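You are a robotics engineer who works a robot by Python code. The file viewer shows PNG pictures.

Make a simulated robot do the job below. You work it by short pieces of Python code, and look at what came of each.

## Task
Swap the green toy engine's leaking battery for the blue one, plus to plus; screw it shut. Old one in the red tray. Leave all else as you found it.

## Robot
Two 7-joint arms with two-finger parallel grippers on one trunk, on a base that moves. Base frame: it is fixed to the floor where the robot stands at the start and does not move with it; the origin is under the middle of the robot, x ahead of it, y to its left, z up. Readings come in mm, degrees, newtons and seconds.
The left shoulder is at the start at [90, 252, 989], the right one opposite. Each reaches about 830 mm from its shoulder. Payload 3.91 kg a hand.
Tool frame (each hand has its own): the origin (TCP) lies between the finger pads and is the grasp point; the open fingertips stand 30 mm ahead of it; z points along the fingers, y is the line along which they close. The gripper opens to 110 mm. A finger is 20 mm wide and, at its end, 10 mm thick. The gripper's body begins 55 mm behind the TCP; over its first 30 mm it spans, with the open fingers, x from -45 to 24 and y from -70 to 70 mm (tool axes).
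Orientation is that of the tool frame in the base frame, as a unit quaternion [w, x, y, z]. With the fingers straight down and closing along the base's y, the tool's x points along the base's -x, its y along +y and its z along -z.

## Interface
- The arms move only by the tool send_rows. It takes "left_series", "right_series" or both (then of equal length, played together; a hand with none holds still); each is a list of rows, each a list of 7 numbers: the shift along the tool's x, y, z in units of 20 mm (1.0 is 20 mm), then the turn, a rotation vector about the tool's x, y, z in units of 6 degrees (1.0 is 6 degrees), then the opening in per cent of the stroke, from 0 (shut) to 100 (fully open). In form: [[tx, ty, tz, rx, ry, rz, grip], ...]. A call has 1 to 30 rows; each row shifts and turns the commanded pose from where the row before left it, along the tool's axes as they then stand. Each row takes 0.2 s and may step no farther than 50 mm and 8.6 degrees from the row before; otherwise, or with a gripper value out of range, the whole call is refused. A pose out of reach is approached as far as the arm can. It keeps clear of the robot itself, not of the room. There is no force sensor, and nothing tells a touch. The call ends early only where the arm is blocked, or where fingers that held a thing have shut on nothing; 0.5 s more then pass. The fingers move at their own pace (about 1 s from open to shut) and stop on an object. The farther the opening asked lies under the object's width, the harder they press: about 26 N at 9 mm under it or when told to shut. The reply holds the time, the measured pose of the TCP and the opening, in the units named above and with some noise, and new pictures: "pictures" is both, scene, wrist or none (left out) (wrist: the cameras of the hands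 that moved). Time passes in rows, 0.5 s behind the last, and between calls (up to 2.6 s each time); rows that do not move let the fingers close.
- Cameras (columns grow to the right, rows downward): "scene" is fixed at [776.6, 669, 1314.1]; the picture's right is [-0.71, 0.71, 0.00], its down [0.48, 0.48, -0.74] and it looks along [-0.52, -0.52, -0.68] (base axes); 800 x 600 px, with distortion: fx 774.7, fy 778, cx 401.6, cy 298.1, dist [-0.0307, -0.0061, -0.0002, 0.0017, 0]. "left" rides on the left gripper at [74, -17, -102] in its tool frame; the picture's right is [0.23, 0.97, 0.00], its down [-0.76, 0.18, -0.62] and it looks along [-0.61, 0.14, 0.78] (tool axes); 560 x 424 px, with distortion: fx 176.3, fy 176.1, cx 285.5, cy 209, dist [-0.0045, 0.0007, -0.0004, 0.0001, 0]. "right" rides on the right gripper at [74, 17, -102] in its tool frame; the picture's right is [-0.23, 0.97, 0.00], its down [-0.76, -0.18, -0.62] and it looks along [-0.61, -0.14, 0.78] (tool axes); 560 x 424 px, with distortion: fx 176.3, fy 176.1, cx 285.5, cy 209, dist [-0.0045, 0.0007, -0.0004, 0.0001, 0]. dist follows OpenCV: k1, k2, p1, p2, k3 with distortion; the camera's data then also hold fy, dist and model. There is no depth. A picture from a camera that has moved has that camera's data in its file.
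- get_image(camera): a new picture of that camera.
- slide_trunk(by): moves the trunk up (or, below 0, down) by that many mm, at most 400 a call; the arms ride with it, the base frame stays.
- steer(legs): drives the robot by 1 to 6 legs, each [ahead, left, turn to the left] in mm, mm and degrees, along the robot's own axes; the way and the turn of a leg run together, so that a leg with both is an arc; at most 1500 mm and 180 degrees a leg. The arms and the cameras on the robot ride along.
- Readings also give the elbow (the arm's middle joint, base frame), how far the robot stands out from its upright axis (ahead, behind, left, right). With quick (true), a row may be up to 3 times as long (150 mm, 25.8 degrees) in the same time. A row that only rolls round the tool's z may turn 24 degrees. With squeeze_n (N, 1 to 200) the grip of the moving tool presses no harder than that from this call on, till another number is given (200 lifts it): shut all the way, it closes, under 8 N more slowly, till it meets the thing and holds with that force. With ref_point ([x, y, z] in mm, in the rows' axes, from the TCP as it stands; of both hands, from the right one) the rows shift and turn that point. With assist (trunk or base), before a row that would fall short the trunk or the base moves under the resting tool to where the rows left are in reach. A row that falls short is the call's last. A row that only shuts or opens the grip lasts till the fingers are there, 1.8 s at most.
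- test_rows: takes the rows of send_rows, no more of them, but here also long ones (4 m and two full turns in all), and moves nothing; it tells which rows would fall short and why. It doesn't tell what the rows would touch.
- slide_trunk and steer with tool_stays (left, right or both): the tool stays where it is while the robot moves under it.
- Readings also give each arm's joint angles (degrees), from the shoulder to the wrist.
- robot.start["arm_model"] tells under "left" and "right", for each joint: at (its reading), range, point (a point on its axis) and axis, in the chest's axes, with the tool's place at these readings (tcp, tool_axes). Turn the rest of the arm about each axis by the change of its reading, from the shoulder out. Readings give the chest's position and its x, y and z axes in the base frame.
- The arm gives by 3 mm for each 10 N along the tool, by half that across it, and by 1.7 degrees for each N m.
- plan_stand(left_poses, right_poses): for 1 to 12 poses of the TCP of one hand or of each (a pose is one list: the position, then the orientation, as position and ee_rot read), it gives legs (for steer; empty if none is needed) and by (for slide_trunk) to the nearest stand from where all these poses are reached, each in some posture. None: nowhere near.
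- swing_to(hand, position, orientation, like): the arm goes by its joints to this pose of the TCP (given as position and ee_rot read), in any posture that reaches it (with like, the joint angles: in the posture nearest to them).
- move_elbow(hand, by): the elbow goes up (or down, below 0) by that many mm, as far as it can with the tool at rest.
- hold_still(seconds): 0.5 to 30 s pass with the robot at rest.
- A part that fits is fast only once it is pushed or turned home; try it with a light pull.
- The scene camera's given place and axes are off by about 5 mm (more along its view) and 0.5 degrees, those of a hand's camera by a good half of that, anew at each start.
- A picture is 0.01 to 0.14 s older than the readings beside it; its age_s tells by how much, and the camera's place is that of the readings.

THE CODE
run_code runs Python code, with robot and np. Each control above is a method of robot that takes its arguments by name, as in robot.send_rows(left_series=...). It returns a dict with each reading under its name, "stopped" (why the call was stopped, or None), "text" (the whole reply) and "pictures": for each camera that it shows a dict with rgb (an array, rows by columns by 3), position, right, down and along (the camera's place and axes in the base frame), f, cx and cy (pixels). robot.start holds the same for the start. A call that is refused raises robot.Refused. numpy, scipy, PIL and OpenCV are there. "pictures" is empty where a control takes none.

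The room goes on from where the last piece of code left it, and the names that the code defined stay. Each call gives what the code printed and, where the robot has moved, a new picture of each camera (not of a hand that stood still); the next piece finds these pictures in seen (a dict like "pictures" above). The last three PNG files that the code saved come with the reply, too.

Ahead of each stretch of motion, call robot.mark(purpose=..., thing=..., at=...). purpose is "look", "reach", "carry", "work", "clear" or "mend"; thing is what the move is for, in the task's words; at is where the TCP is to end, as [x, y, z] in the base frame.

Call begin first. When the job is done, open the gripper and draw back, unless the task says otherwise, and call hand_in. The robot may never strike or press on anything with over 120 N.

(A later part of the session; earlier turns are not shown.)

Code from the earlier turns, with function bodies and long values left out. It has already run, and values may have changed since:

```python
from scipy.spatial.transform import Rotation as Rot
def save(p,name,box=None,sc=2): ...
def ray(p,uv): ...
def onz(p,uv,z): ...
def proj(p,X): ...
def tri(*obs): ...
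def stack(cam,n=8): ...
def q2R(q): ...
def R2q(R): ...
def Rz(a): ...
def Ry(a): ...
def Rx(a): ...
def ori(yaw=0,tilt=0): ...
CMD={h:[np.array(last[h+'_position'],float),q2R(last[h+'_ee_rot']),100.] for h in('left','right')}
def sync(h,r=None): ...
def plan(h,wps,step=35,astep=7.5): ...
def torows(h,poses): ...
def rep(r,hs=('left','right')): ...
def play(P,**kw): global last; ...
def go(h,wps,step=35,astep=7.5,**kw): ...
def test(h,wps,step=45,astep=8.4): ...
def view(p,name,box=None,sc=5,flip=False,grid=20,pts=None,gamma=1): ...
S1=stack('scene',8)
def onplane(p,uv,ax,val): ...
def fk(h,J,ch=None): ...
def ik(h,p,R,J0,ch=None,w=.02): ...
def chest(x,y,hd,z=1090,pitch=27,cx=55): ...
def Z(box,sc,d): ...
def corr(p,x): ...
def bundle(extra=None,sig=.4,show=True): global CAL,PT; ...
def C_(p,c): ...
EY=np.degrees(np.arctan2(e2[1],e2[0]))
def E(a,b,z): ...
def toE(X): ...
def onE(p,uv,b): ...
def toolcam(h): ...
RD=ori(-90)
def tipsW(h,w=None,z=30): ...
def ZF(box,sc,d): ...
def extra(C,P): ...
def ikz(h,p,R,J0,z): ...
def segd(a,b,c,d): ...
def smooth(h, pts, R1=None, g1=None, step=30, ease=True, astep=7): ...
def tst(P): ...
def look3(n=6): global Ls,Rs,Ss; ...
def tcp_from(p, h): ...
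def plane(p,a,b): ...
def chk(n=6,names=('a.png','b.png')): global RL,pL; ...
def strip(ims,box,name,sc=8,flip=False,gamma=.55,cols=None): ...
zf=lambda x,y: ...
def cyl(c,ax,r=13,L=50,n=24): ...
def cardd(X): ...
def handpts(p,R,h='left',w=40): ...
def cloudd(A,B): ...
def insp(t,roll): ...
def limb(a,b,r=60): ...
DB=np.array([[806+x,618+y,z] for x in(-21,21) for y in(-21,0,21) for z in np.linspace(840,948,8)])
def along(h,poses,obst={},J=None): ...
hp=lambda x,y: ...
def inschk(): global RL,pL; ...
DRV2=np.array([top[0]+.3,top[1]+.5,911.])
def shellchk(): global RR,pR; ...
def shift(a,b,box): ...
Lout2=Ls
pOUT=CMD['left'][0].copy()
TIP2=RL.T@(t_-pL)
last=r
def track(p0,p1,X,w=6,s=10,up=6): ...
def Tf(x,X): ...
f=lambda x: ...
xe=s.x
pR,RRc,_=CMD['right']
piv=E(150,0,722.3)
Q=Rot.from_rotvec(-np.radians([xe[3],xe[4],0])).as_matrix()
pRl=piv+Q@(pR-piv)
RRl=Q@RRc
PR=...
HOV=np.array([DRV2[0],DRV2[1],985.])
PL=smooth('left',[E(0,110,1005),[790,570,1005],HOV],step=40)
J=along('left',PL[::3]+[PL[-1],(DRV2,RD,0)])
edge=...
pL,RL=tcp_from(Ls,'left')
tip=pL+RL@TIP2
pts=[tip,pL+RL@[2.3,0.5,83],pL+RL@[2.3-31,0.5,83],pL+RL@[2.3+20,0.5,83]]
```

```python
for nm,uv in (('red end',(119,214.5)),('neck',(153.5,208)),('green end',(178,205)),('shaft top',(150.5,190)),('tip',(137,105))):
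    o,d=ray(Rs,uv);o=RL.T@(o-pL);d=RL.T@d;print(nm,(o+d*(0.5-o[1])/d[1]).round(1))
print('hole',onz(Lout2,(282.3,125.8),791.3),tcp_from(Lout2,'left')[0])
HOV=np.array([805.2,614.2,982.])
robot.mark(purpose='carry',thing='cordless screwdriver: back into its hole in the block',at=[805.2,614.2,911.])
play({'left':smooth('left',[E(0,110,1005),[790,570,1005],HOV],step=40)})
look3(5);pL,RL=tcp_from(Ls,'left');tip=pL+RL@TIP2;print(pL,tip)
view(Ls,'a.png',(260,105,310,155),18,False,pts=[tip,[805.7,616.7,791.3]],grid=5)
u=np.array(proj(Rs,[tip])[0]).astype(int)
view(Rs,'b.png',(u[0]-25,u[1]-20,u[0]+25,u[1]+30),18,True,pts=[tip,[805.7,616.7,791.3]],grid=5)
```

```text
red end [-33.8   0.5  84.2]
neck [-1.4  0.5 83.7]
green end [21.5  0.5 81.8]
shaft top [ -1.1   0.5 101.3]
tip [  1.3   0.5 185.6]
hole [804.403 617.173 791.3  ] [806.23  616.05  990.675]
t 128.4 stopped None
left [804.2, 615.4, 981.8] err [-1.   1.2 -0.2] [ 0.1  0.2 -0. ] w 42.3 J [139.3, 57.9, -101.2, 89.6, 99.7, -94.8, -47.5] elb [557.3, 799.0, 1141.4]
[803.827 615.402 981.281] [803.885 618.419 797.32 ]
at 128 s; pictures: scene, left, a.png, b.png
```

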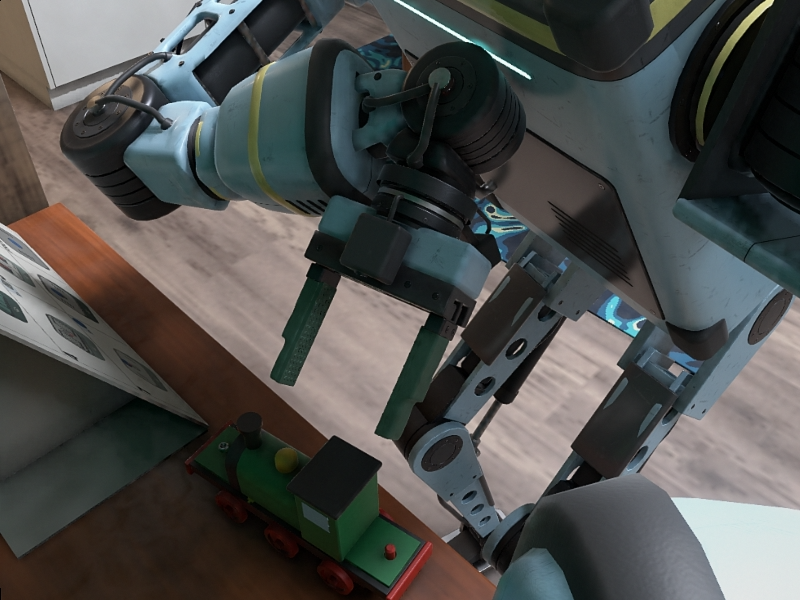

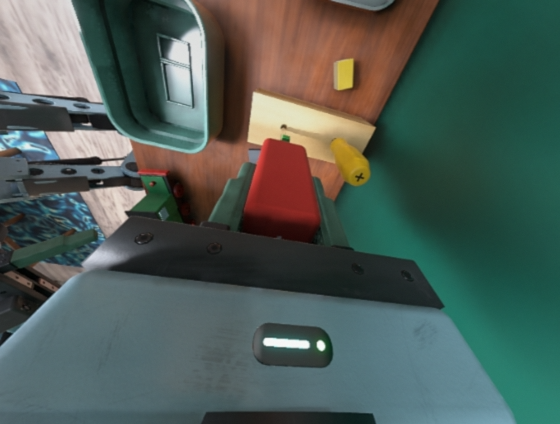

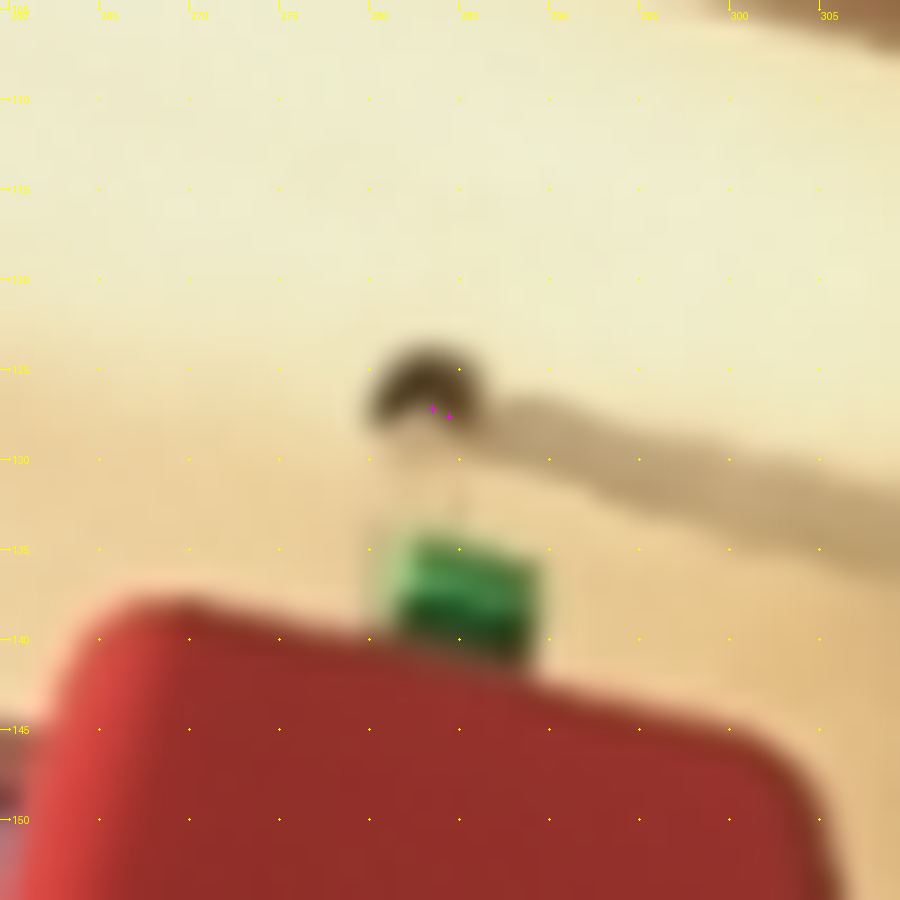

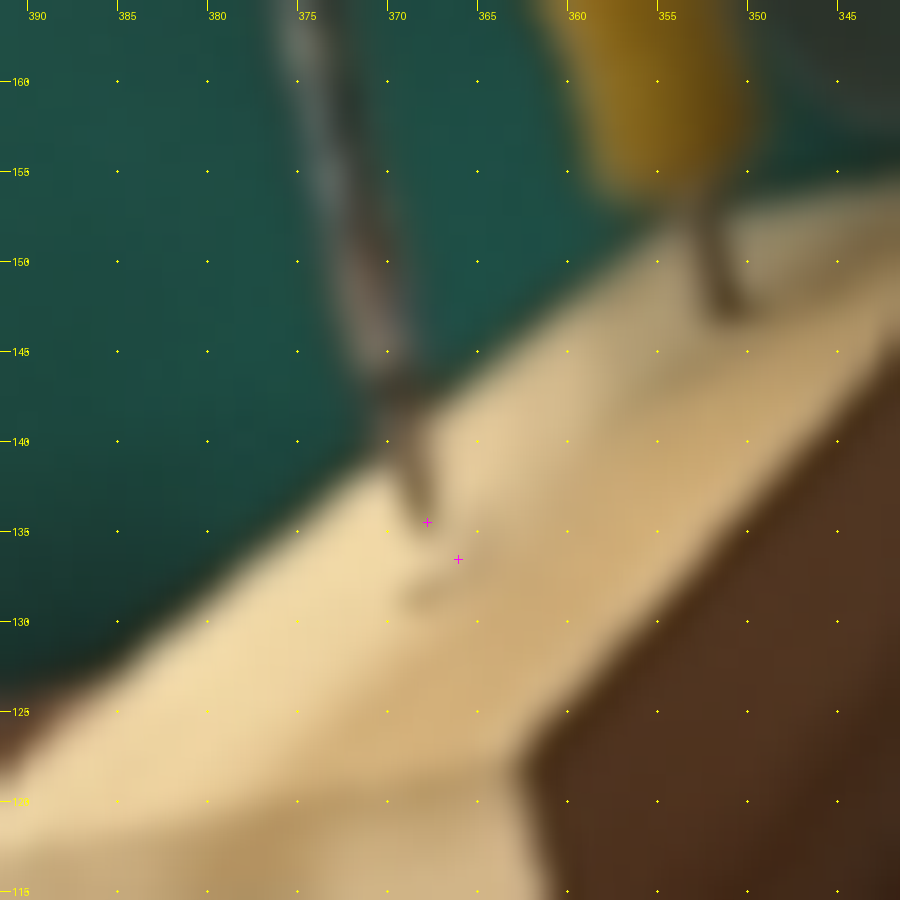

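```python
print(onz(Ls,(283.3,126.8),791.3))
INS=np.array([805.2,614.8,0.])
go('left',[(INS+[0,0,967],RD,0,4)])
ez=last['left_position'][2]-967
if ez<2.5:
    go('left',[(INS+[0,0,921],RD,0,14),(INS+[0,0,911],RD,0,4)])
look3(5);pL,RL=tcp_from(Ls,'left');print(pL,np.degrees(Rot.from_matrix(RL@RD.T).as_rotvec()).round(2))
view(Rs,'b.png',(330,110,410,220),9,True,gamma=.7,pts=[pL+RL@[-33,0.5,83],pL+RL@[21,0.5,83]],grid=10)
```

```text
[803.675 617.51  791.3  ]
t 129.4 stopped None
left [804.9, 613.0, 966.3] err [-0.3 -1.8 -0.7] [-0.   0.2 -0. ] w 42.3 J [137.7, 58.2, -101.3, 90.3, 98.8, -93.1, -47.2] elb [559.9, 804.0, 1136.2]
t 131.1 stopped None
left [804.9, 614.7, 912.0] err [-0.3 -0.1  1. ] [ 0.2 -0.1 -0. ] w 42.3 J [133.3, 58.8, -104.2, 91.8, 96.1, -86.5, -46.6] elb [562.1, 802.5, 1118.5]
[804.496 615.61  912.238] [ 0.22 -0.08  0.04]
at 131 s; pictures: scene, left, b.png
```

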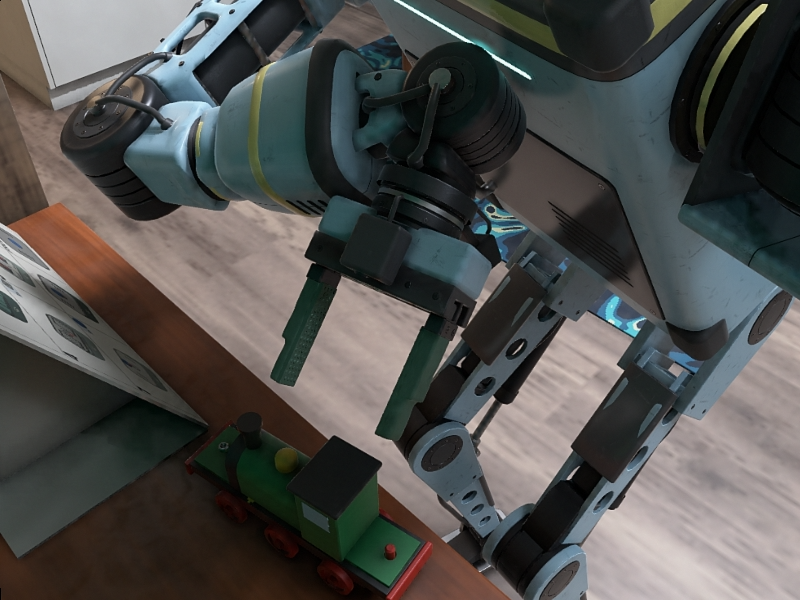

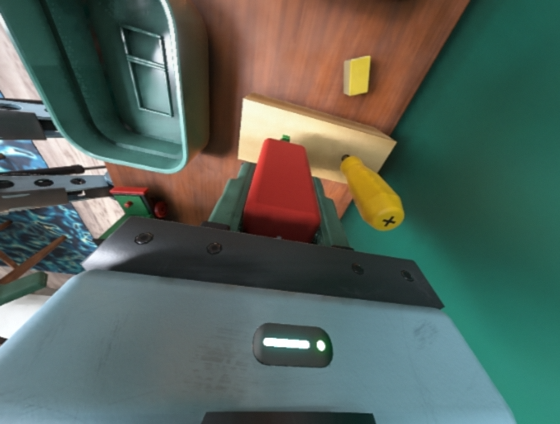

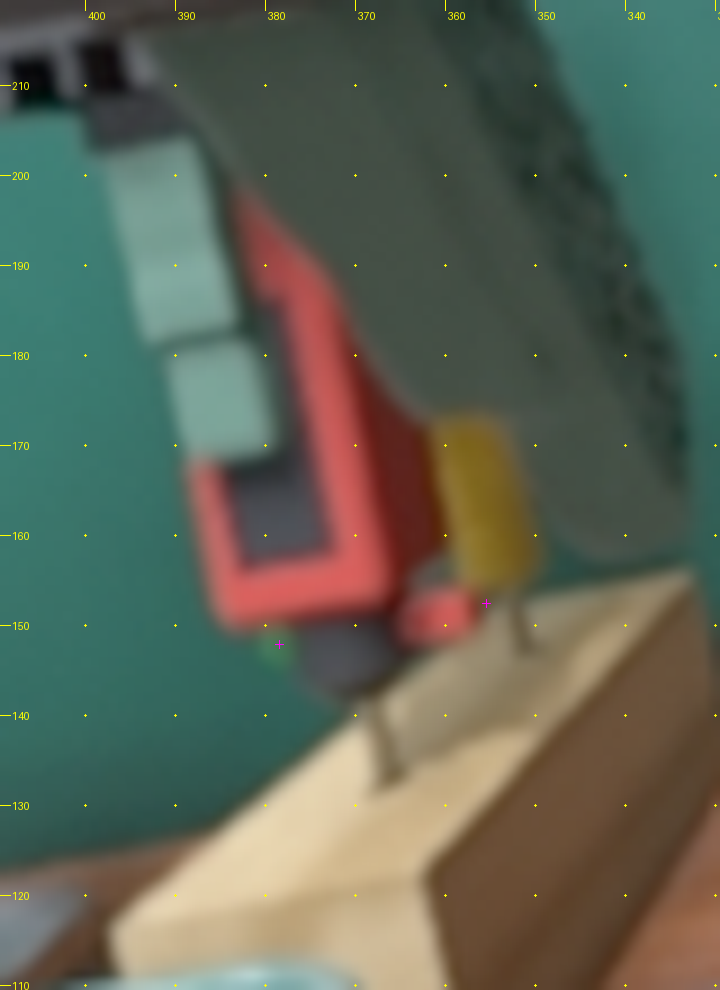

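```python
Rp=ori(-90,-35); eo=Rp@[10,0,30]
PRE=np.array([804.8,571,828.])-eo
p0=CMD['left'][0].copy()
A=plan('left',[(p0,RD,54),(p0+[0,-20,0],ori(-90,-4),54),(p0+[0,-48,-3],ori(-90,-11),54)])
sv=CMD['left'];CMD['left']=list(A[-1]);B=smooth('left',[[805,535,890],PRE],Rp,0,step=22);CMD['left']=sv
P=A+B
along('left',P,{'drv':DB});tst({'left':P})
robot.mark(purpose='clear',thing='cordless screwdriver: let go in its block',at=list(map(float,A[-1][0])))
play({'left':A[:1]})
robot.mark(purpose='reach',thing='direction slide of the cordless screwdriver',at=list(map(float,PRE)))
play({'left':P[1:]})
look3(5);pL,RL=tcp_from(Ls,'left');edge=pL+RL@[10,0,30];print(pL,edge)
Lpre,Rpre=Ls,Rs
view(Ls,'a.png',(220,90,360,230),7,False,gamma=.7,pts=[edge,[804.5,583.5,832]],grid=10)
view(Rs,'b.png',(320,110,410,220),9,True,gamma=.7,pts=[edge,[804.5,583.5,828]],grid=10)
```

```text
Traceback (most recent call last):
  File "code81", line 7, in <module>
    along('left',P,{'drv':DB});tst({'left':P})
    ~~~~~^^^^^^^^^^^^^^^^^^^^^
  File "code49", line 10, in along
    J,e,el=ik(h,p,R,J);wr=p-190*R[:,2];A=handpts(p,R,h,max(26,g*1.1));B=limb(el,wr)
                                                                        ~~~~^^^^^^^
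  File "code36", line 4, in limb
    d=(b-a)/np.linalg.norm(b-a);u=np.cross(d,ez);u/=np.linalg.norm(u);v=np.cross(d,u)
                                  ~~~~~~~~^^^^^^
ValueError: At least one array has zero dimension
at 131 s; pictures: none, as the robot has not moved
```

```python
ez=np.array([0,0,1.])
along('left',P,{'drv':DB});tst({'left':P})
```

```text
[805. 615. 911.] [ 133.   59. -104.   92.   96.  -86.  -47.] 0.0 card 360.0 407.0 zmin 881.0 drv 21.0 103.0
[805. 595. 911.] [ 134.   55. -105.   92.   94.  -88.  -43.] 0.0 card 333.0 381.0 zmin 880.0 drv 21.0 101.0
[805. 567. 908.] [ 134.   48. -107.   92.   92.  -91.  -37.] 0.0 card 293.0 339.0 zmin 877.0 drv 25.0 99.0
[805. 559. 902.] [ 134.   46. -108.   91.   91.  -93.  -35.] 0.0 card 277.0 322.0 zmin 871.0 drv 27.0 97.0
[805. 549. 891.] [ 133.   42. -110.   90.   89.  -95.  -32.] 0.0 card 248.0 295.0 zmin 859.0 drv 31.0 91.0
[805. 543. 872.] [ 131.   37. -113.   88.   86.  -97.  -30.] 0.0 card 211.0 266.0 zmin 841.0 drv 32.0 80.0
[805. 544. 856.] [ 130.   34. -115.   86.   84.  -98.  -28.] 0.0 card 189.0 248.0 zmin 826.0 drv 29.0 72.0
[805. 546. 847.] [ 129.   33. -117.   85.   83.  -99.  -28.] 0.0 card 179.0 238.0 zmin 817.0 drv 29.0 68.0
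every row is in reach
at 131 s; pictures: scene
```

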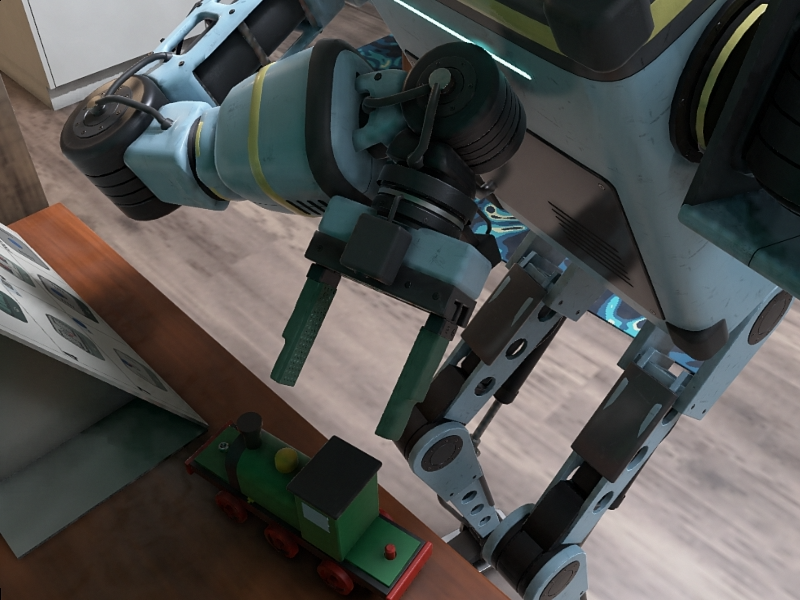

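```python
robot.mark(purpose='clear',thing='cordless screwdriver: let go in its block',at=list(map(float,A[0][0])))
play({'left':A[:1]})
robot.mark(purpose='reach',thing='direction slide of the cordless screwdriver',at=list(map(float,PRE)))
play({'left':P[1:]})
look3(5);pL,RL=tcp_from(Ls,'left');edge=pL+RL@[10,0,30];print(pL,edge)
Lpre,Rpre=Ls,Rs
view(Ls,'a.png',(220,90,360,230),7,False,gamma=.7,pts=[edge,[804.5,583.5,832]],grid=10)
view(Rs,'b.png',(320,110,410,220),9,True,gamma=.7,pts=[edge,[804.5,583.5,828]],grid=10)
```

```text
t 131.6 stopped None
left [803.9, 614.2, 911.1] err [-1.3 -0.6  0.1] [-0.   0.3 -0. ] w 60.0 J [133.1, 58.8, -104.1, 91.7, 96.4, -86.4, -46.8] elb [560.3, 803.7, 1119.2]
t 133.4 stopped None
left [805.2, 544.7, 847.2] err [ 0.4 -0.9  0.4] [-0.1  0.2  0.3] w 0.0 J [128.4, 32.3, -116.4, 84.3, 82.6, -99.6, -27.9] elb [637.1, 670.4, 1110.8]
[805.424 543.735 845.957] [805.228 569.097 827.07 ]
at 133 s; pictures: scene, left, a.png, b.png
```

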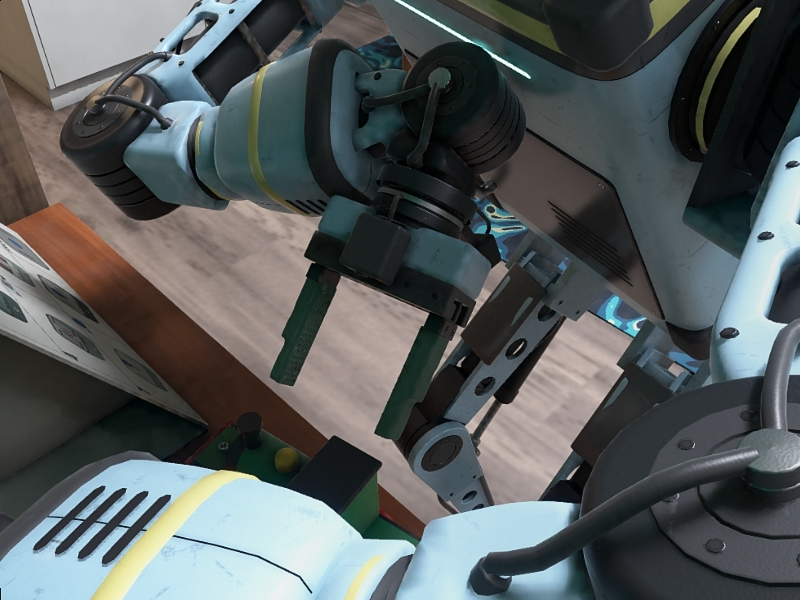

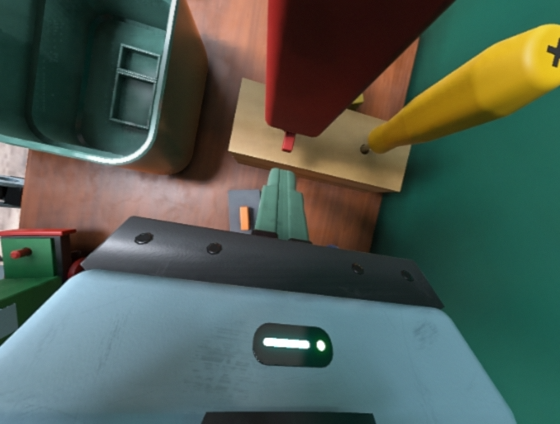

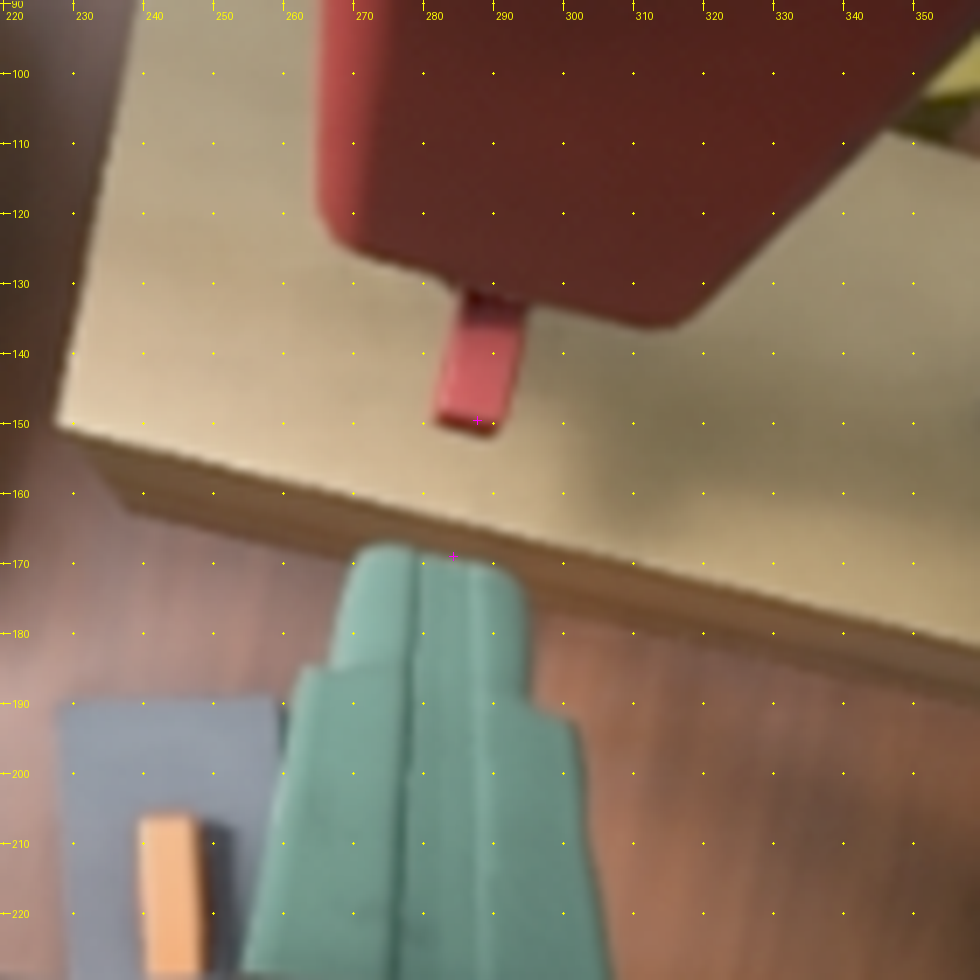

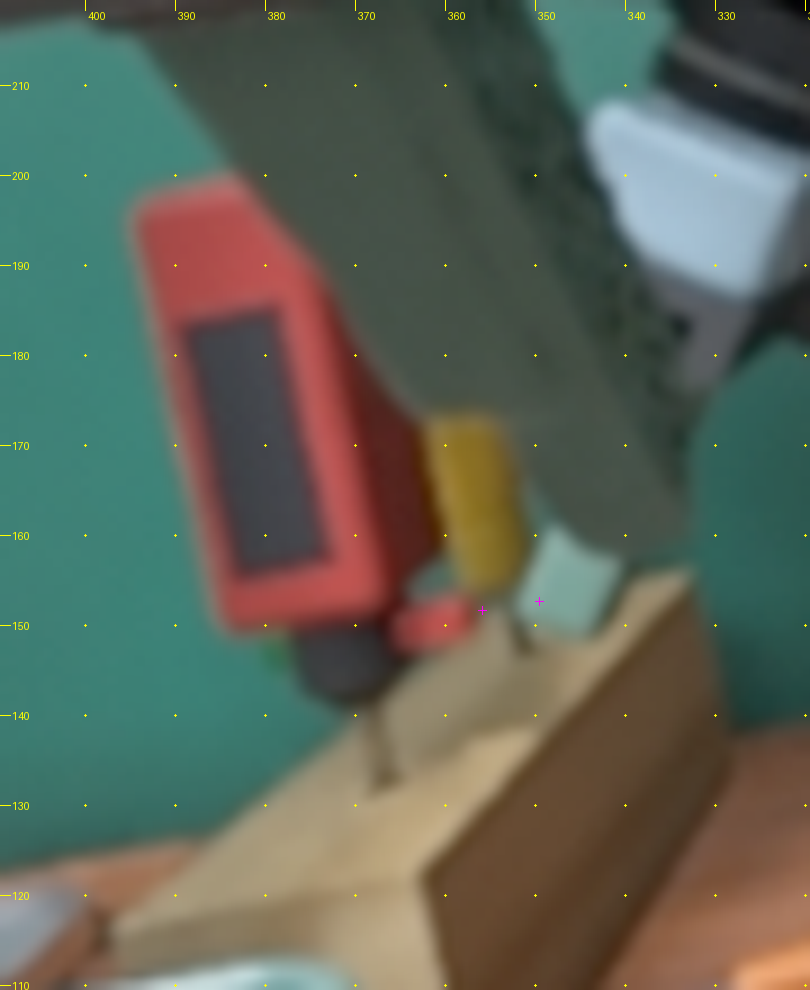

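```python
PUSH=np.array([804.6,596.7,828.3])-eo
robot.mark(purpose='work',thing='direction slide of the cordless screwdriver: set it back',at=list(map(float,PUSH)))
go('left',[(PUSH-[0,14,0],Rp,0,12),(PUSH,Rp,0,3.5)])
look3(5);pL,RL=tcp_from(Ls,'left');edge=pL+RL@[10,0,30];print(pL,edge)
view(Ls,'a.png',(220,110,360,230),7,False,gamma=.7,pts=[edge,PT['b4']],grid=10)
strip([Rpre,Rs],(335,115,405,205),'b.png',9,True,.7)
```

```text
t 134.6 stopped None
left [803.9, 571.9, 847.7] err [-0.7  0.6  0.6] [-0.4  0.2  0.2] w 0.0 J [129.0, 36.3, -116.7, 86.6, 81.1, -99.0, -29.4] elb [630.2, 692.7, 1108.1]
[804.208 571.069 847.261] [804.039 596.38  828.305]
at 135 s; pictures: scene, left, a.png, b.png
```

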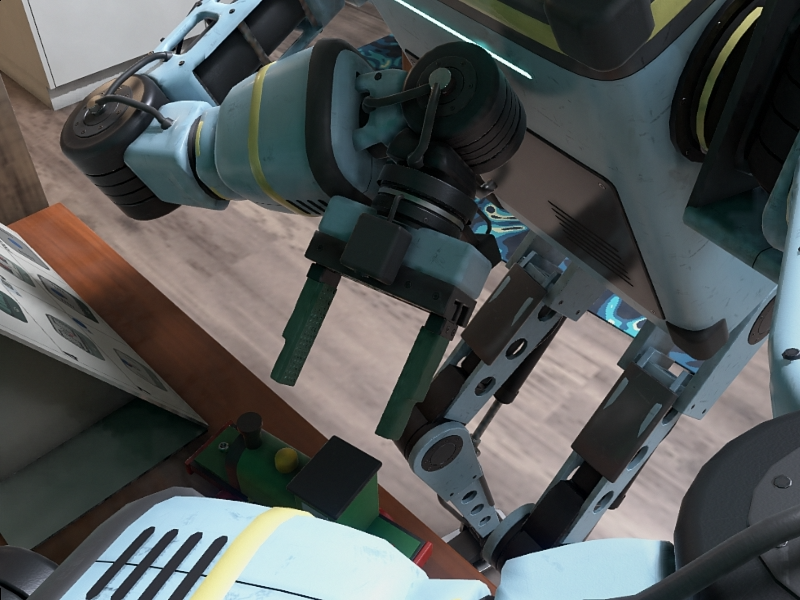

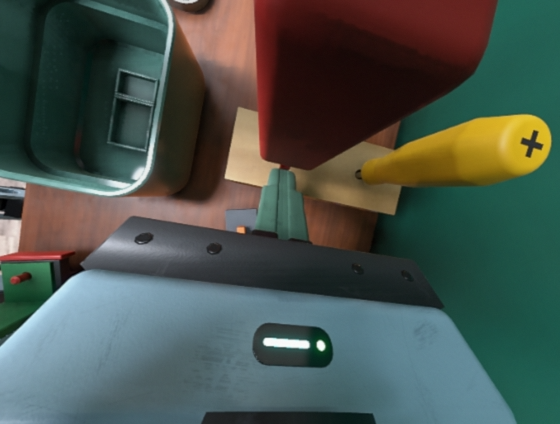

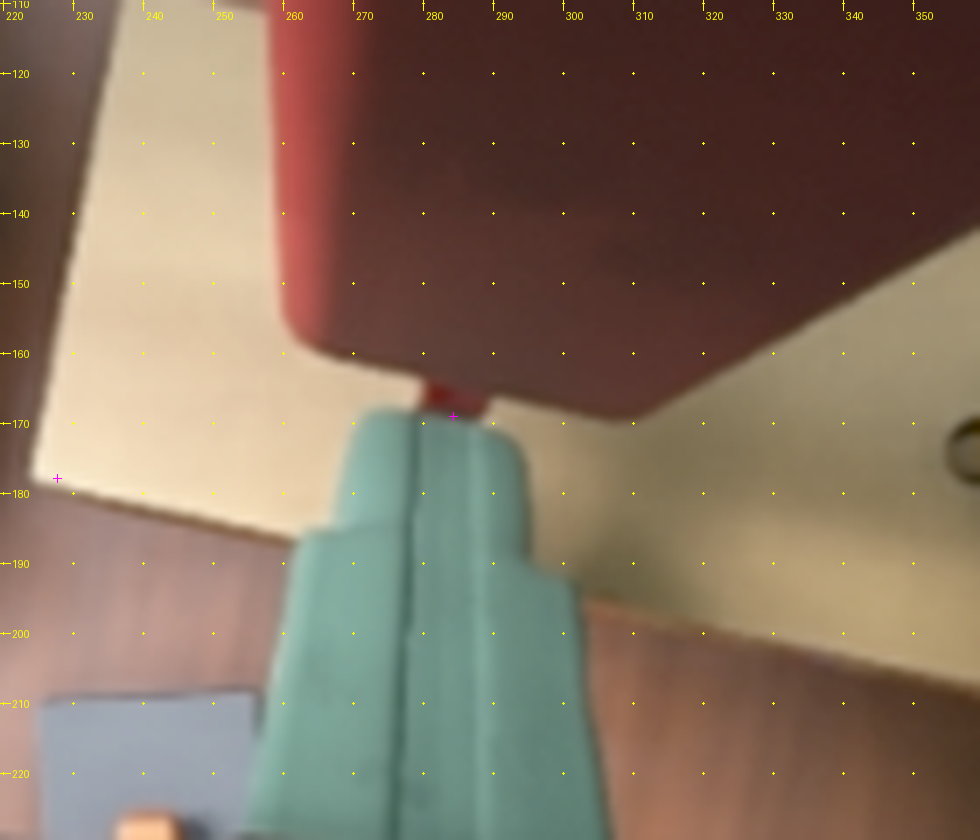

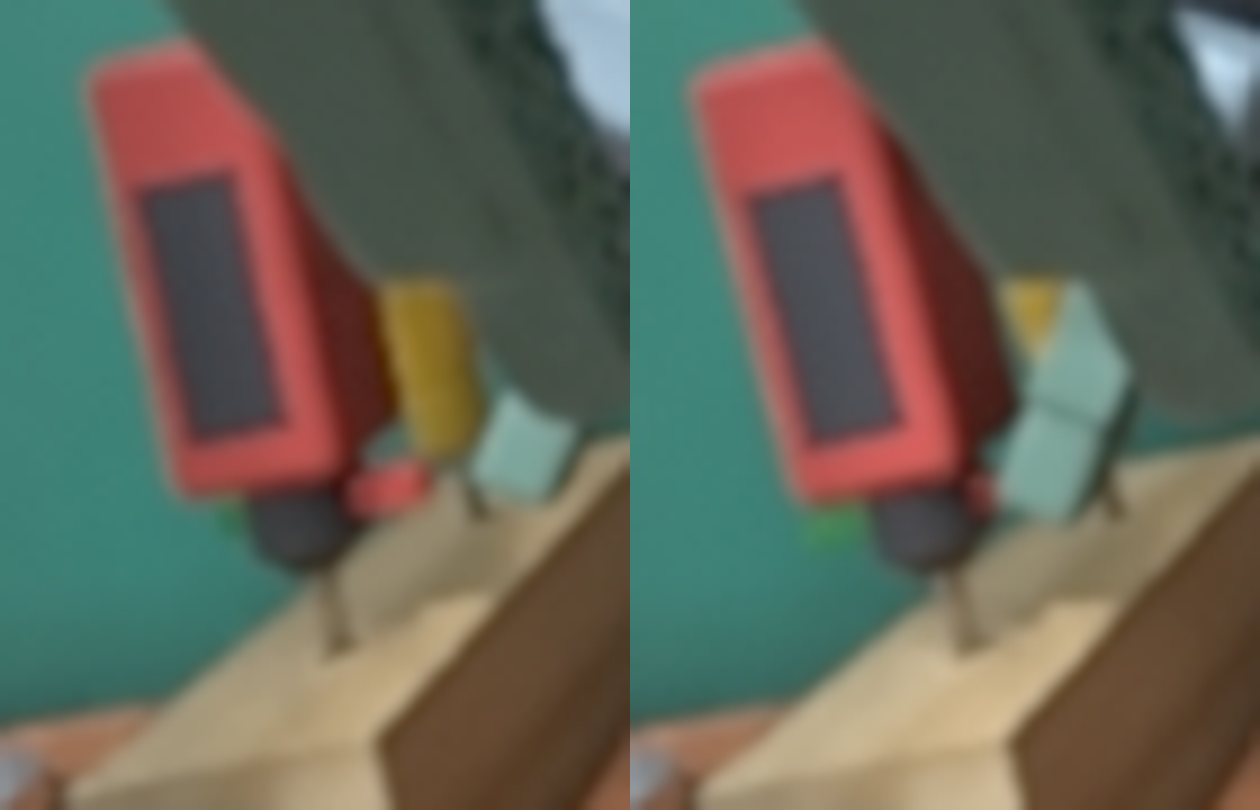

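```python
LEND=np.array([760,490,990.])
PL=plan('left',[(PUSH-[0,15,0],Rp,0,15)])
sv=CMD['left'];CMD['left']=list(PL[-1]);PL+=smooth('left',[[800,505,870],LEND],ori(-90,-18),100,step=35);CMD['left']=sv
along('left',PL,{'drv':DB});tst({'left':PL})
for d,t in (([0,0,40],60),([10,0,40],60),([0,-20,40],58),([20,0,45],60)):
    PR=smooth('right',[CMD['right'][0]+d],ori(EY,t),100,step=10);print(d,t);tst({'right':PR})
```

```text
[805. 556. 847.] [ 129.   34. -116.   86.   82. -100.  -28.] 0.0 card 188.0 247.0 zmin 817.0 drv 19.0 63.0
[803. 543. 855.] [ 129.   34. -115.   86.   83. -100.  -28.] 0.0 card 181.0 242.0 zmin 825.0 drv 30.0 73.0
[798. 528. 871.] [ 130.   33. -113.   87.   85. -101.  -27.] 0.0 card 177.0 240.0 zmin 840.0 drv 46.0 88.0
[791. 513. 896.] [ 132.   34. -111.   89.   88. -102.  -26.] 0.0 card 183.0 247.0 zmin 865.0 drv 61.0 109.0
[781. 502. 926.] [ 135.   35. -108.   92.   91. -103.  -25.] 0.0 card 196.0 257.0 zmin 895.0 drv 73.0 135.0
[772. 496. 954.] [ 137.   37. -105.   94.   94. -104.  -24.] 0.0 card 206.0 271.0 zmin 923.0 drv 81.0 157.0
[765. 492. 975.] [ 139.   38. -103.   95.   96. -105.  -24.] 0.0 card 212.0 281.0 zmin 943.0 drv 85.0 173.0
[760. 490. 990.] [ 140.   38. -102.   96.   98. -105.  -24.] 0.0 card 219.0 289.0 zmin 958.0 drv 90.0 184.0
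every row is in reach
[0, 0, 40] 60
right hand would fall short: row 2, 3, 4, 5, 6 (row 2: the arm would meet the robot's body; short by 7.0 mm and 2.0 degrees; the last pose is in reach with the trunk moved by 50.0 mm; with assist the robot looks for a place from which the rows are in reach)
[10, 0, 40] 60
right hand would fall short: row 2, 3, 4, 5, 6 (row 2: the arm would meet the robot's body; short by 7.0 mm and 2.0 degrees; the last pose is in reach with the trunk moved by 50.0 mm; with assist the robot looks for a place from which the rows are in reach)
[0, -20, 40] 58
right hand would fall short: row 2, 3, 4, 5, 6, 7 (row 2: the arm would meet the robot's body; short by 6.0 mm and 1.0 degrees; the last pose is in reach with the trunk moved by 50.0 mm; with assist the robot looks for a place from which the rows are in reach)
[20, 0, 45] 60
right hand would fall short: row 2, 3, 4, 5, 6, 7 (row 2: the arm would meet the robot's body; short by 6.0 mm and 1.0 degrees; the last pose is in reach with the trunk moved by 50.0 mm; with assist the robot looks for a place from which the rows are in reach)
at 135 s; pictures: scene
```

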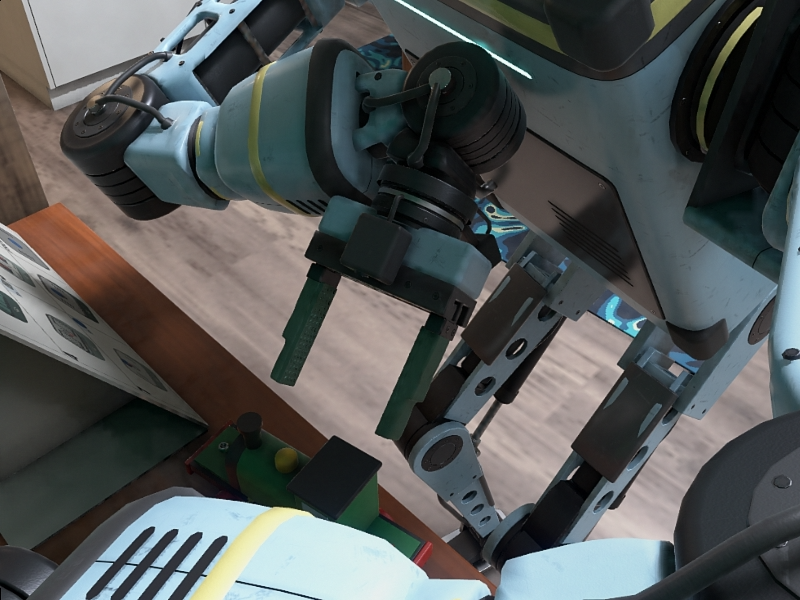

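```python
LEND=np.array([775,495,915.])
PL=plan('left',[(PUSH-[0,15,0],Rp,0,15)])
sv=CMD['left'];CMD['left']=list(PL[-1]);PL+=smooth('left',[[800,510,862],LEND],ori(-90,-20),100,step=30);CMD['left']=sv
robot.mark(purpose='clear',thing='cordless screwdriver and toy engine: both hands draw back',at=[775.,495.,995.])
play({'left':PL})
if not last['stopped']:
    last=robot.slide_trunk(by=80);print(last['text'])
look3(6)
view(Ls,'a.png',(0,0,560,424),2.2,False,gamma=.7,grid=0)
view(Rs,'b.png',(60,0,460,200),3.5,True,gamma=.7,grid=0)
strip([S1,Ss],(170,370,450,600),'c.png',3,False,.6)
```

```text
t 136.2 stopped None
left [775.2, 495.0, 916.3] err [0.2 0.  1.3] [-0.1  0.  -0.1] w 109.7 J [133.7, 37.1, -106.6, 94.2, 91.8, -98.9, -23.8] elb [623.9, 694.2, 1136.9]
t: 137.8
left_position: [775.6, 495.9, 992.6]
left_ee_rot: [-0.123, 0.696, 0.696, 0.125]
left_gripper_width: 109.7
left_joint angles: [106.7, 35.5, -78.6, 89.3, 74.5, -115.2, -28.5]
left_elbow: [614.0, 689.9, 1137.6]
right_position: [551.9, 390.6, 1002.2]
right_ee_rot: [0.42, -0.078, 0.903, 0.055]
right_gripper_width: 77.4
right_joint angles: [75.3, -6.5, -78.4, 125.6, 6.5, -114.9, 69.2]
right_elbow: [469.7, 99.6, 968.3]
trunk travel left (down, up): [-428.0, 87.0]
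robot x, y, heading: [197.6, 343.7, -11.3]
stands out: [613.0, 280.0, 495.0, 313.0]
chest position: [233.2, 336.0, 1175.1]
chest axes: [[0.8971, -0.1801, -0.4035], [0.1968, 0.9804, 0.0], [0.3956, -0.0794, 0.915]]
at 138 s; pictures: scene, right, left, a.png, b.png, c.png
```

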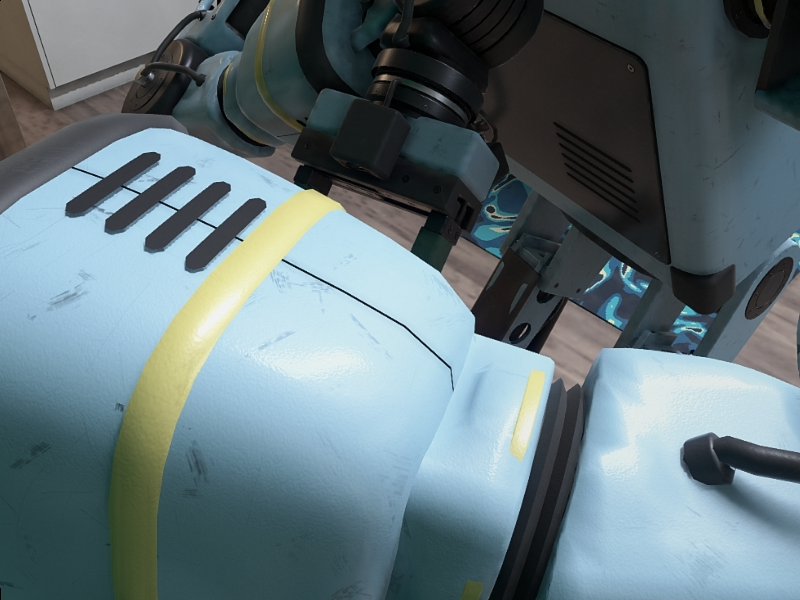

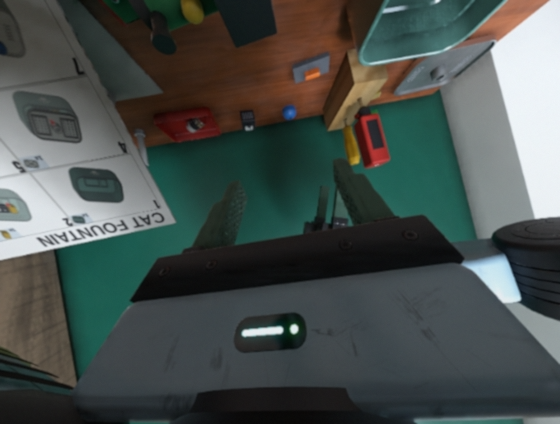

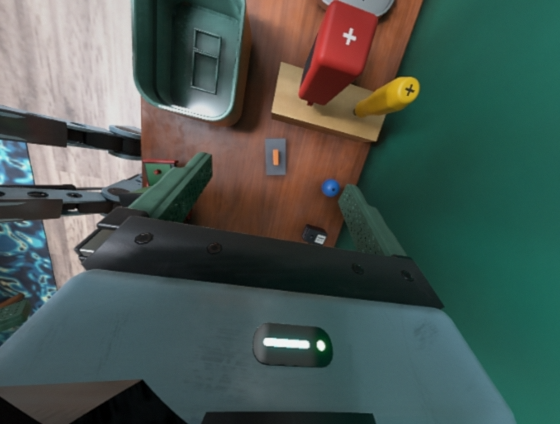

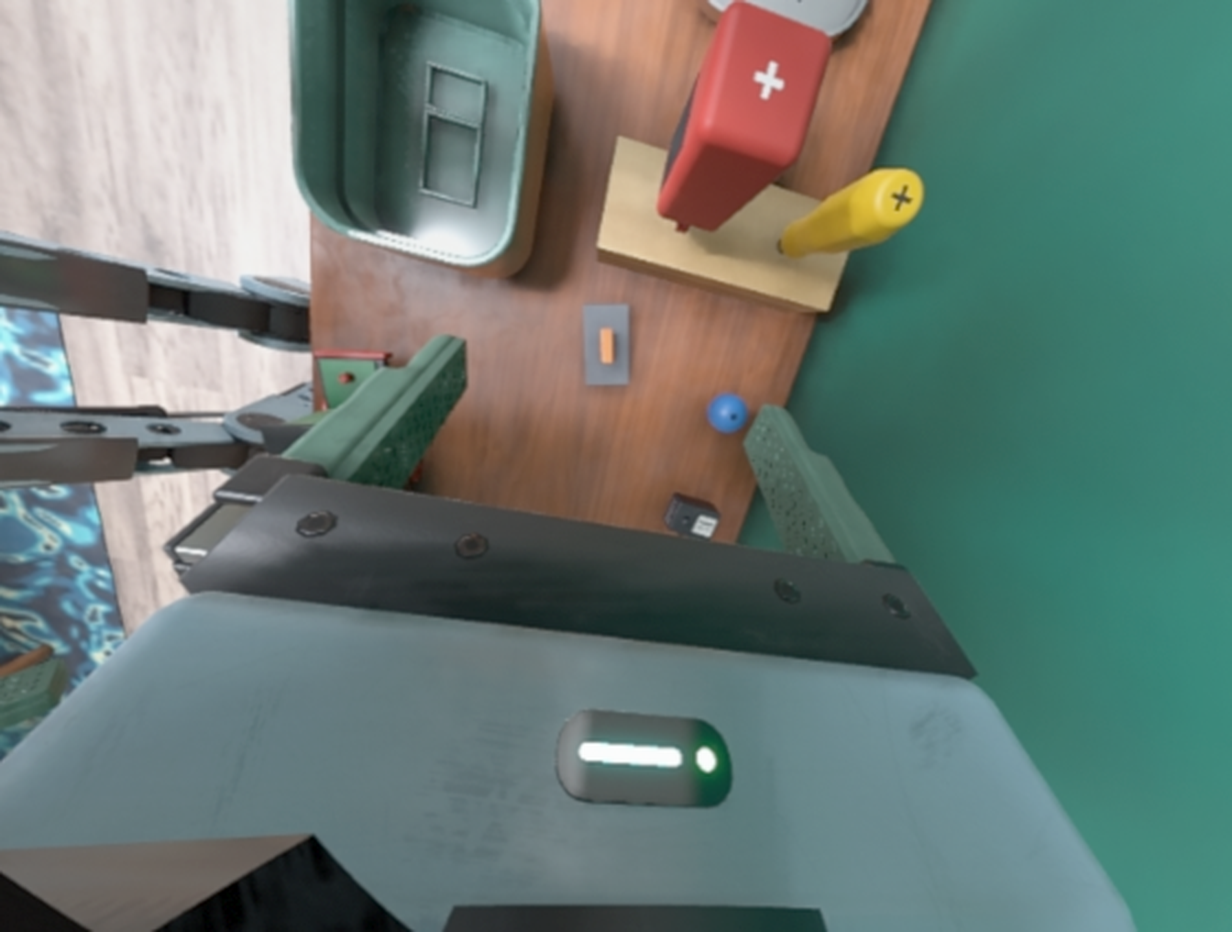

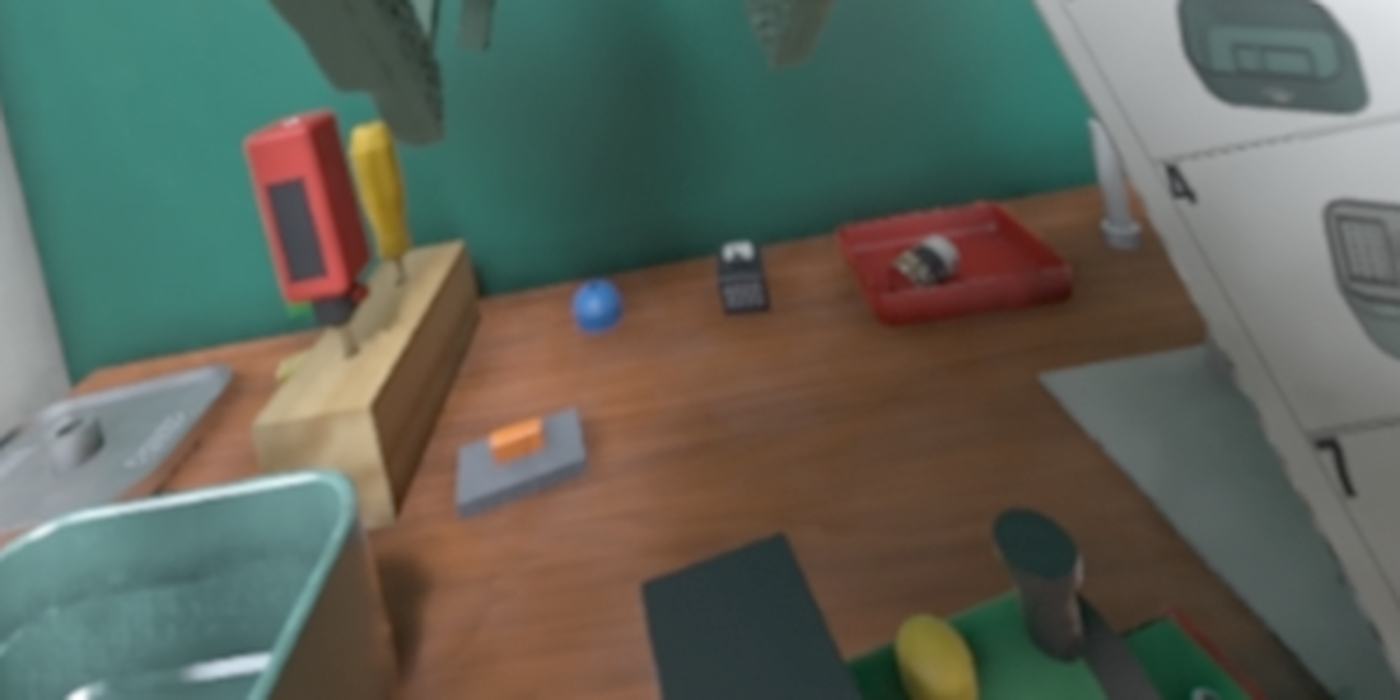

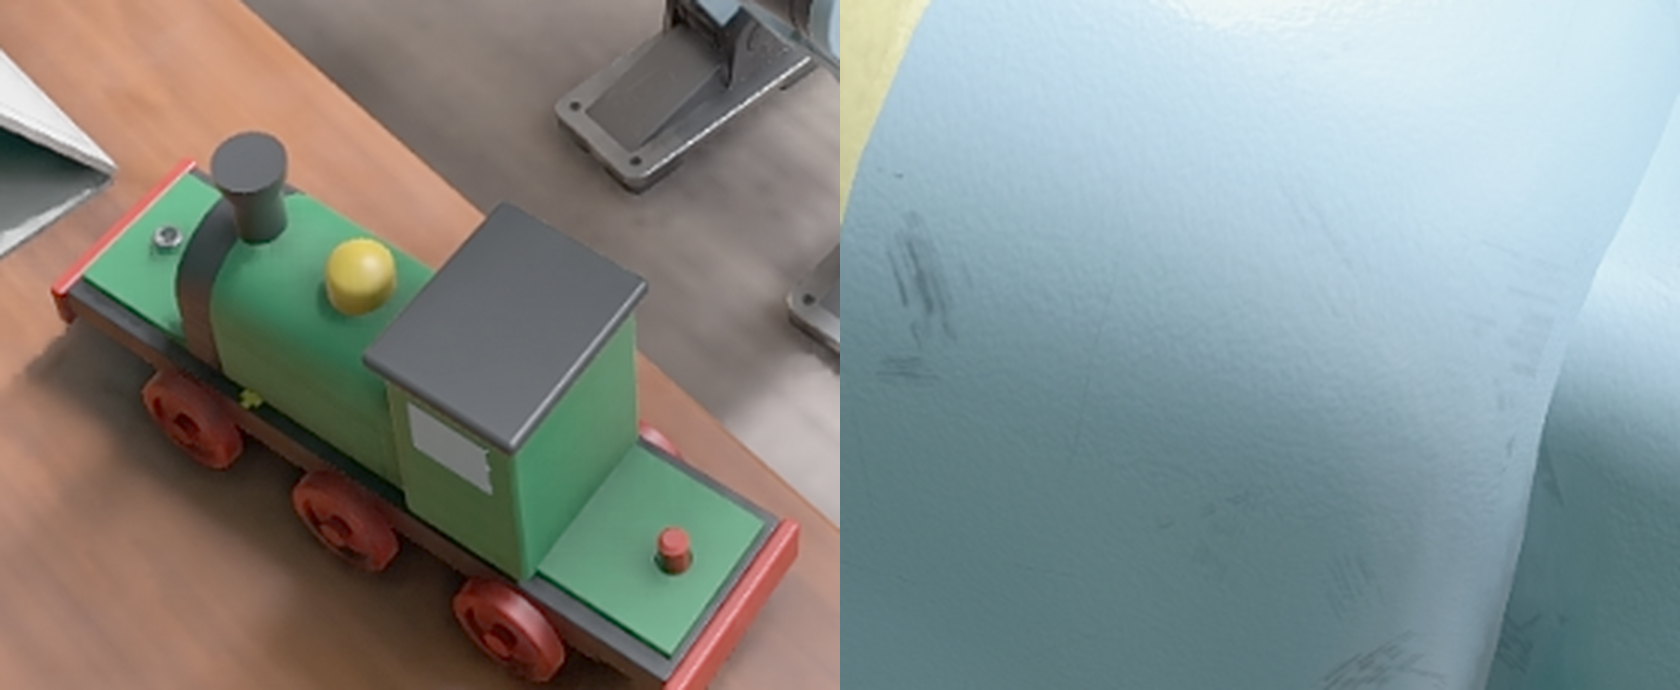

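Request:
hand_in()

```text
Handed in.
```

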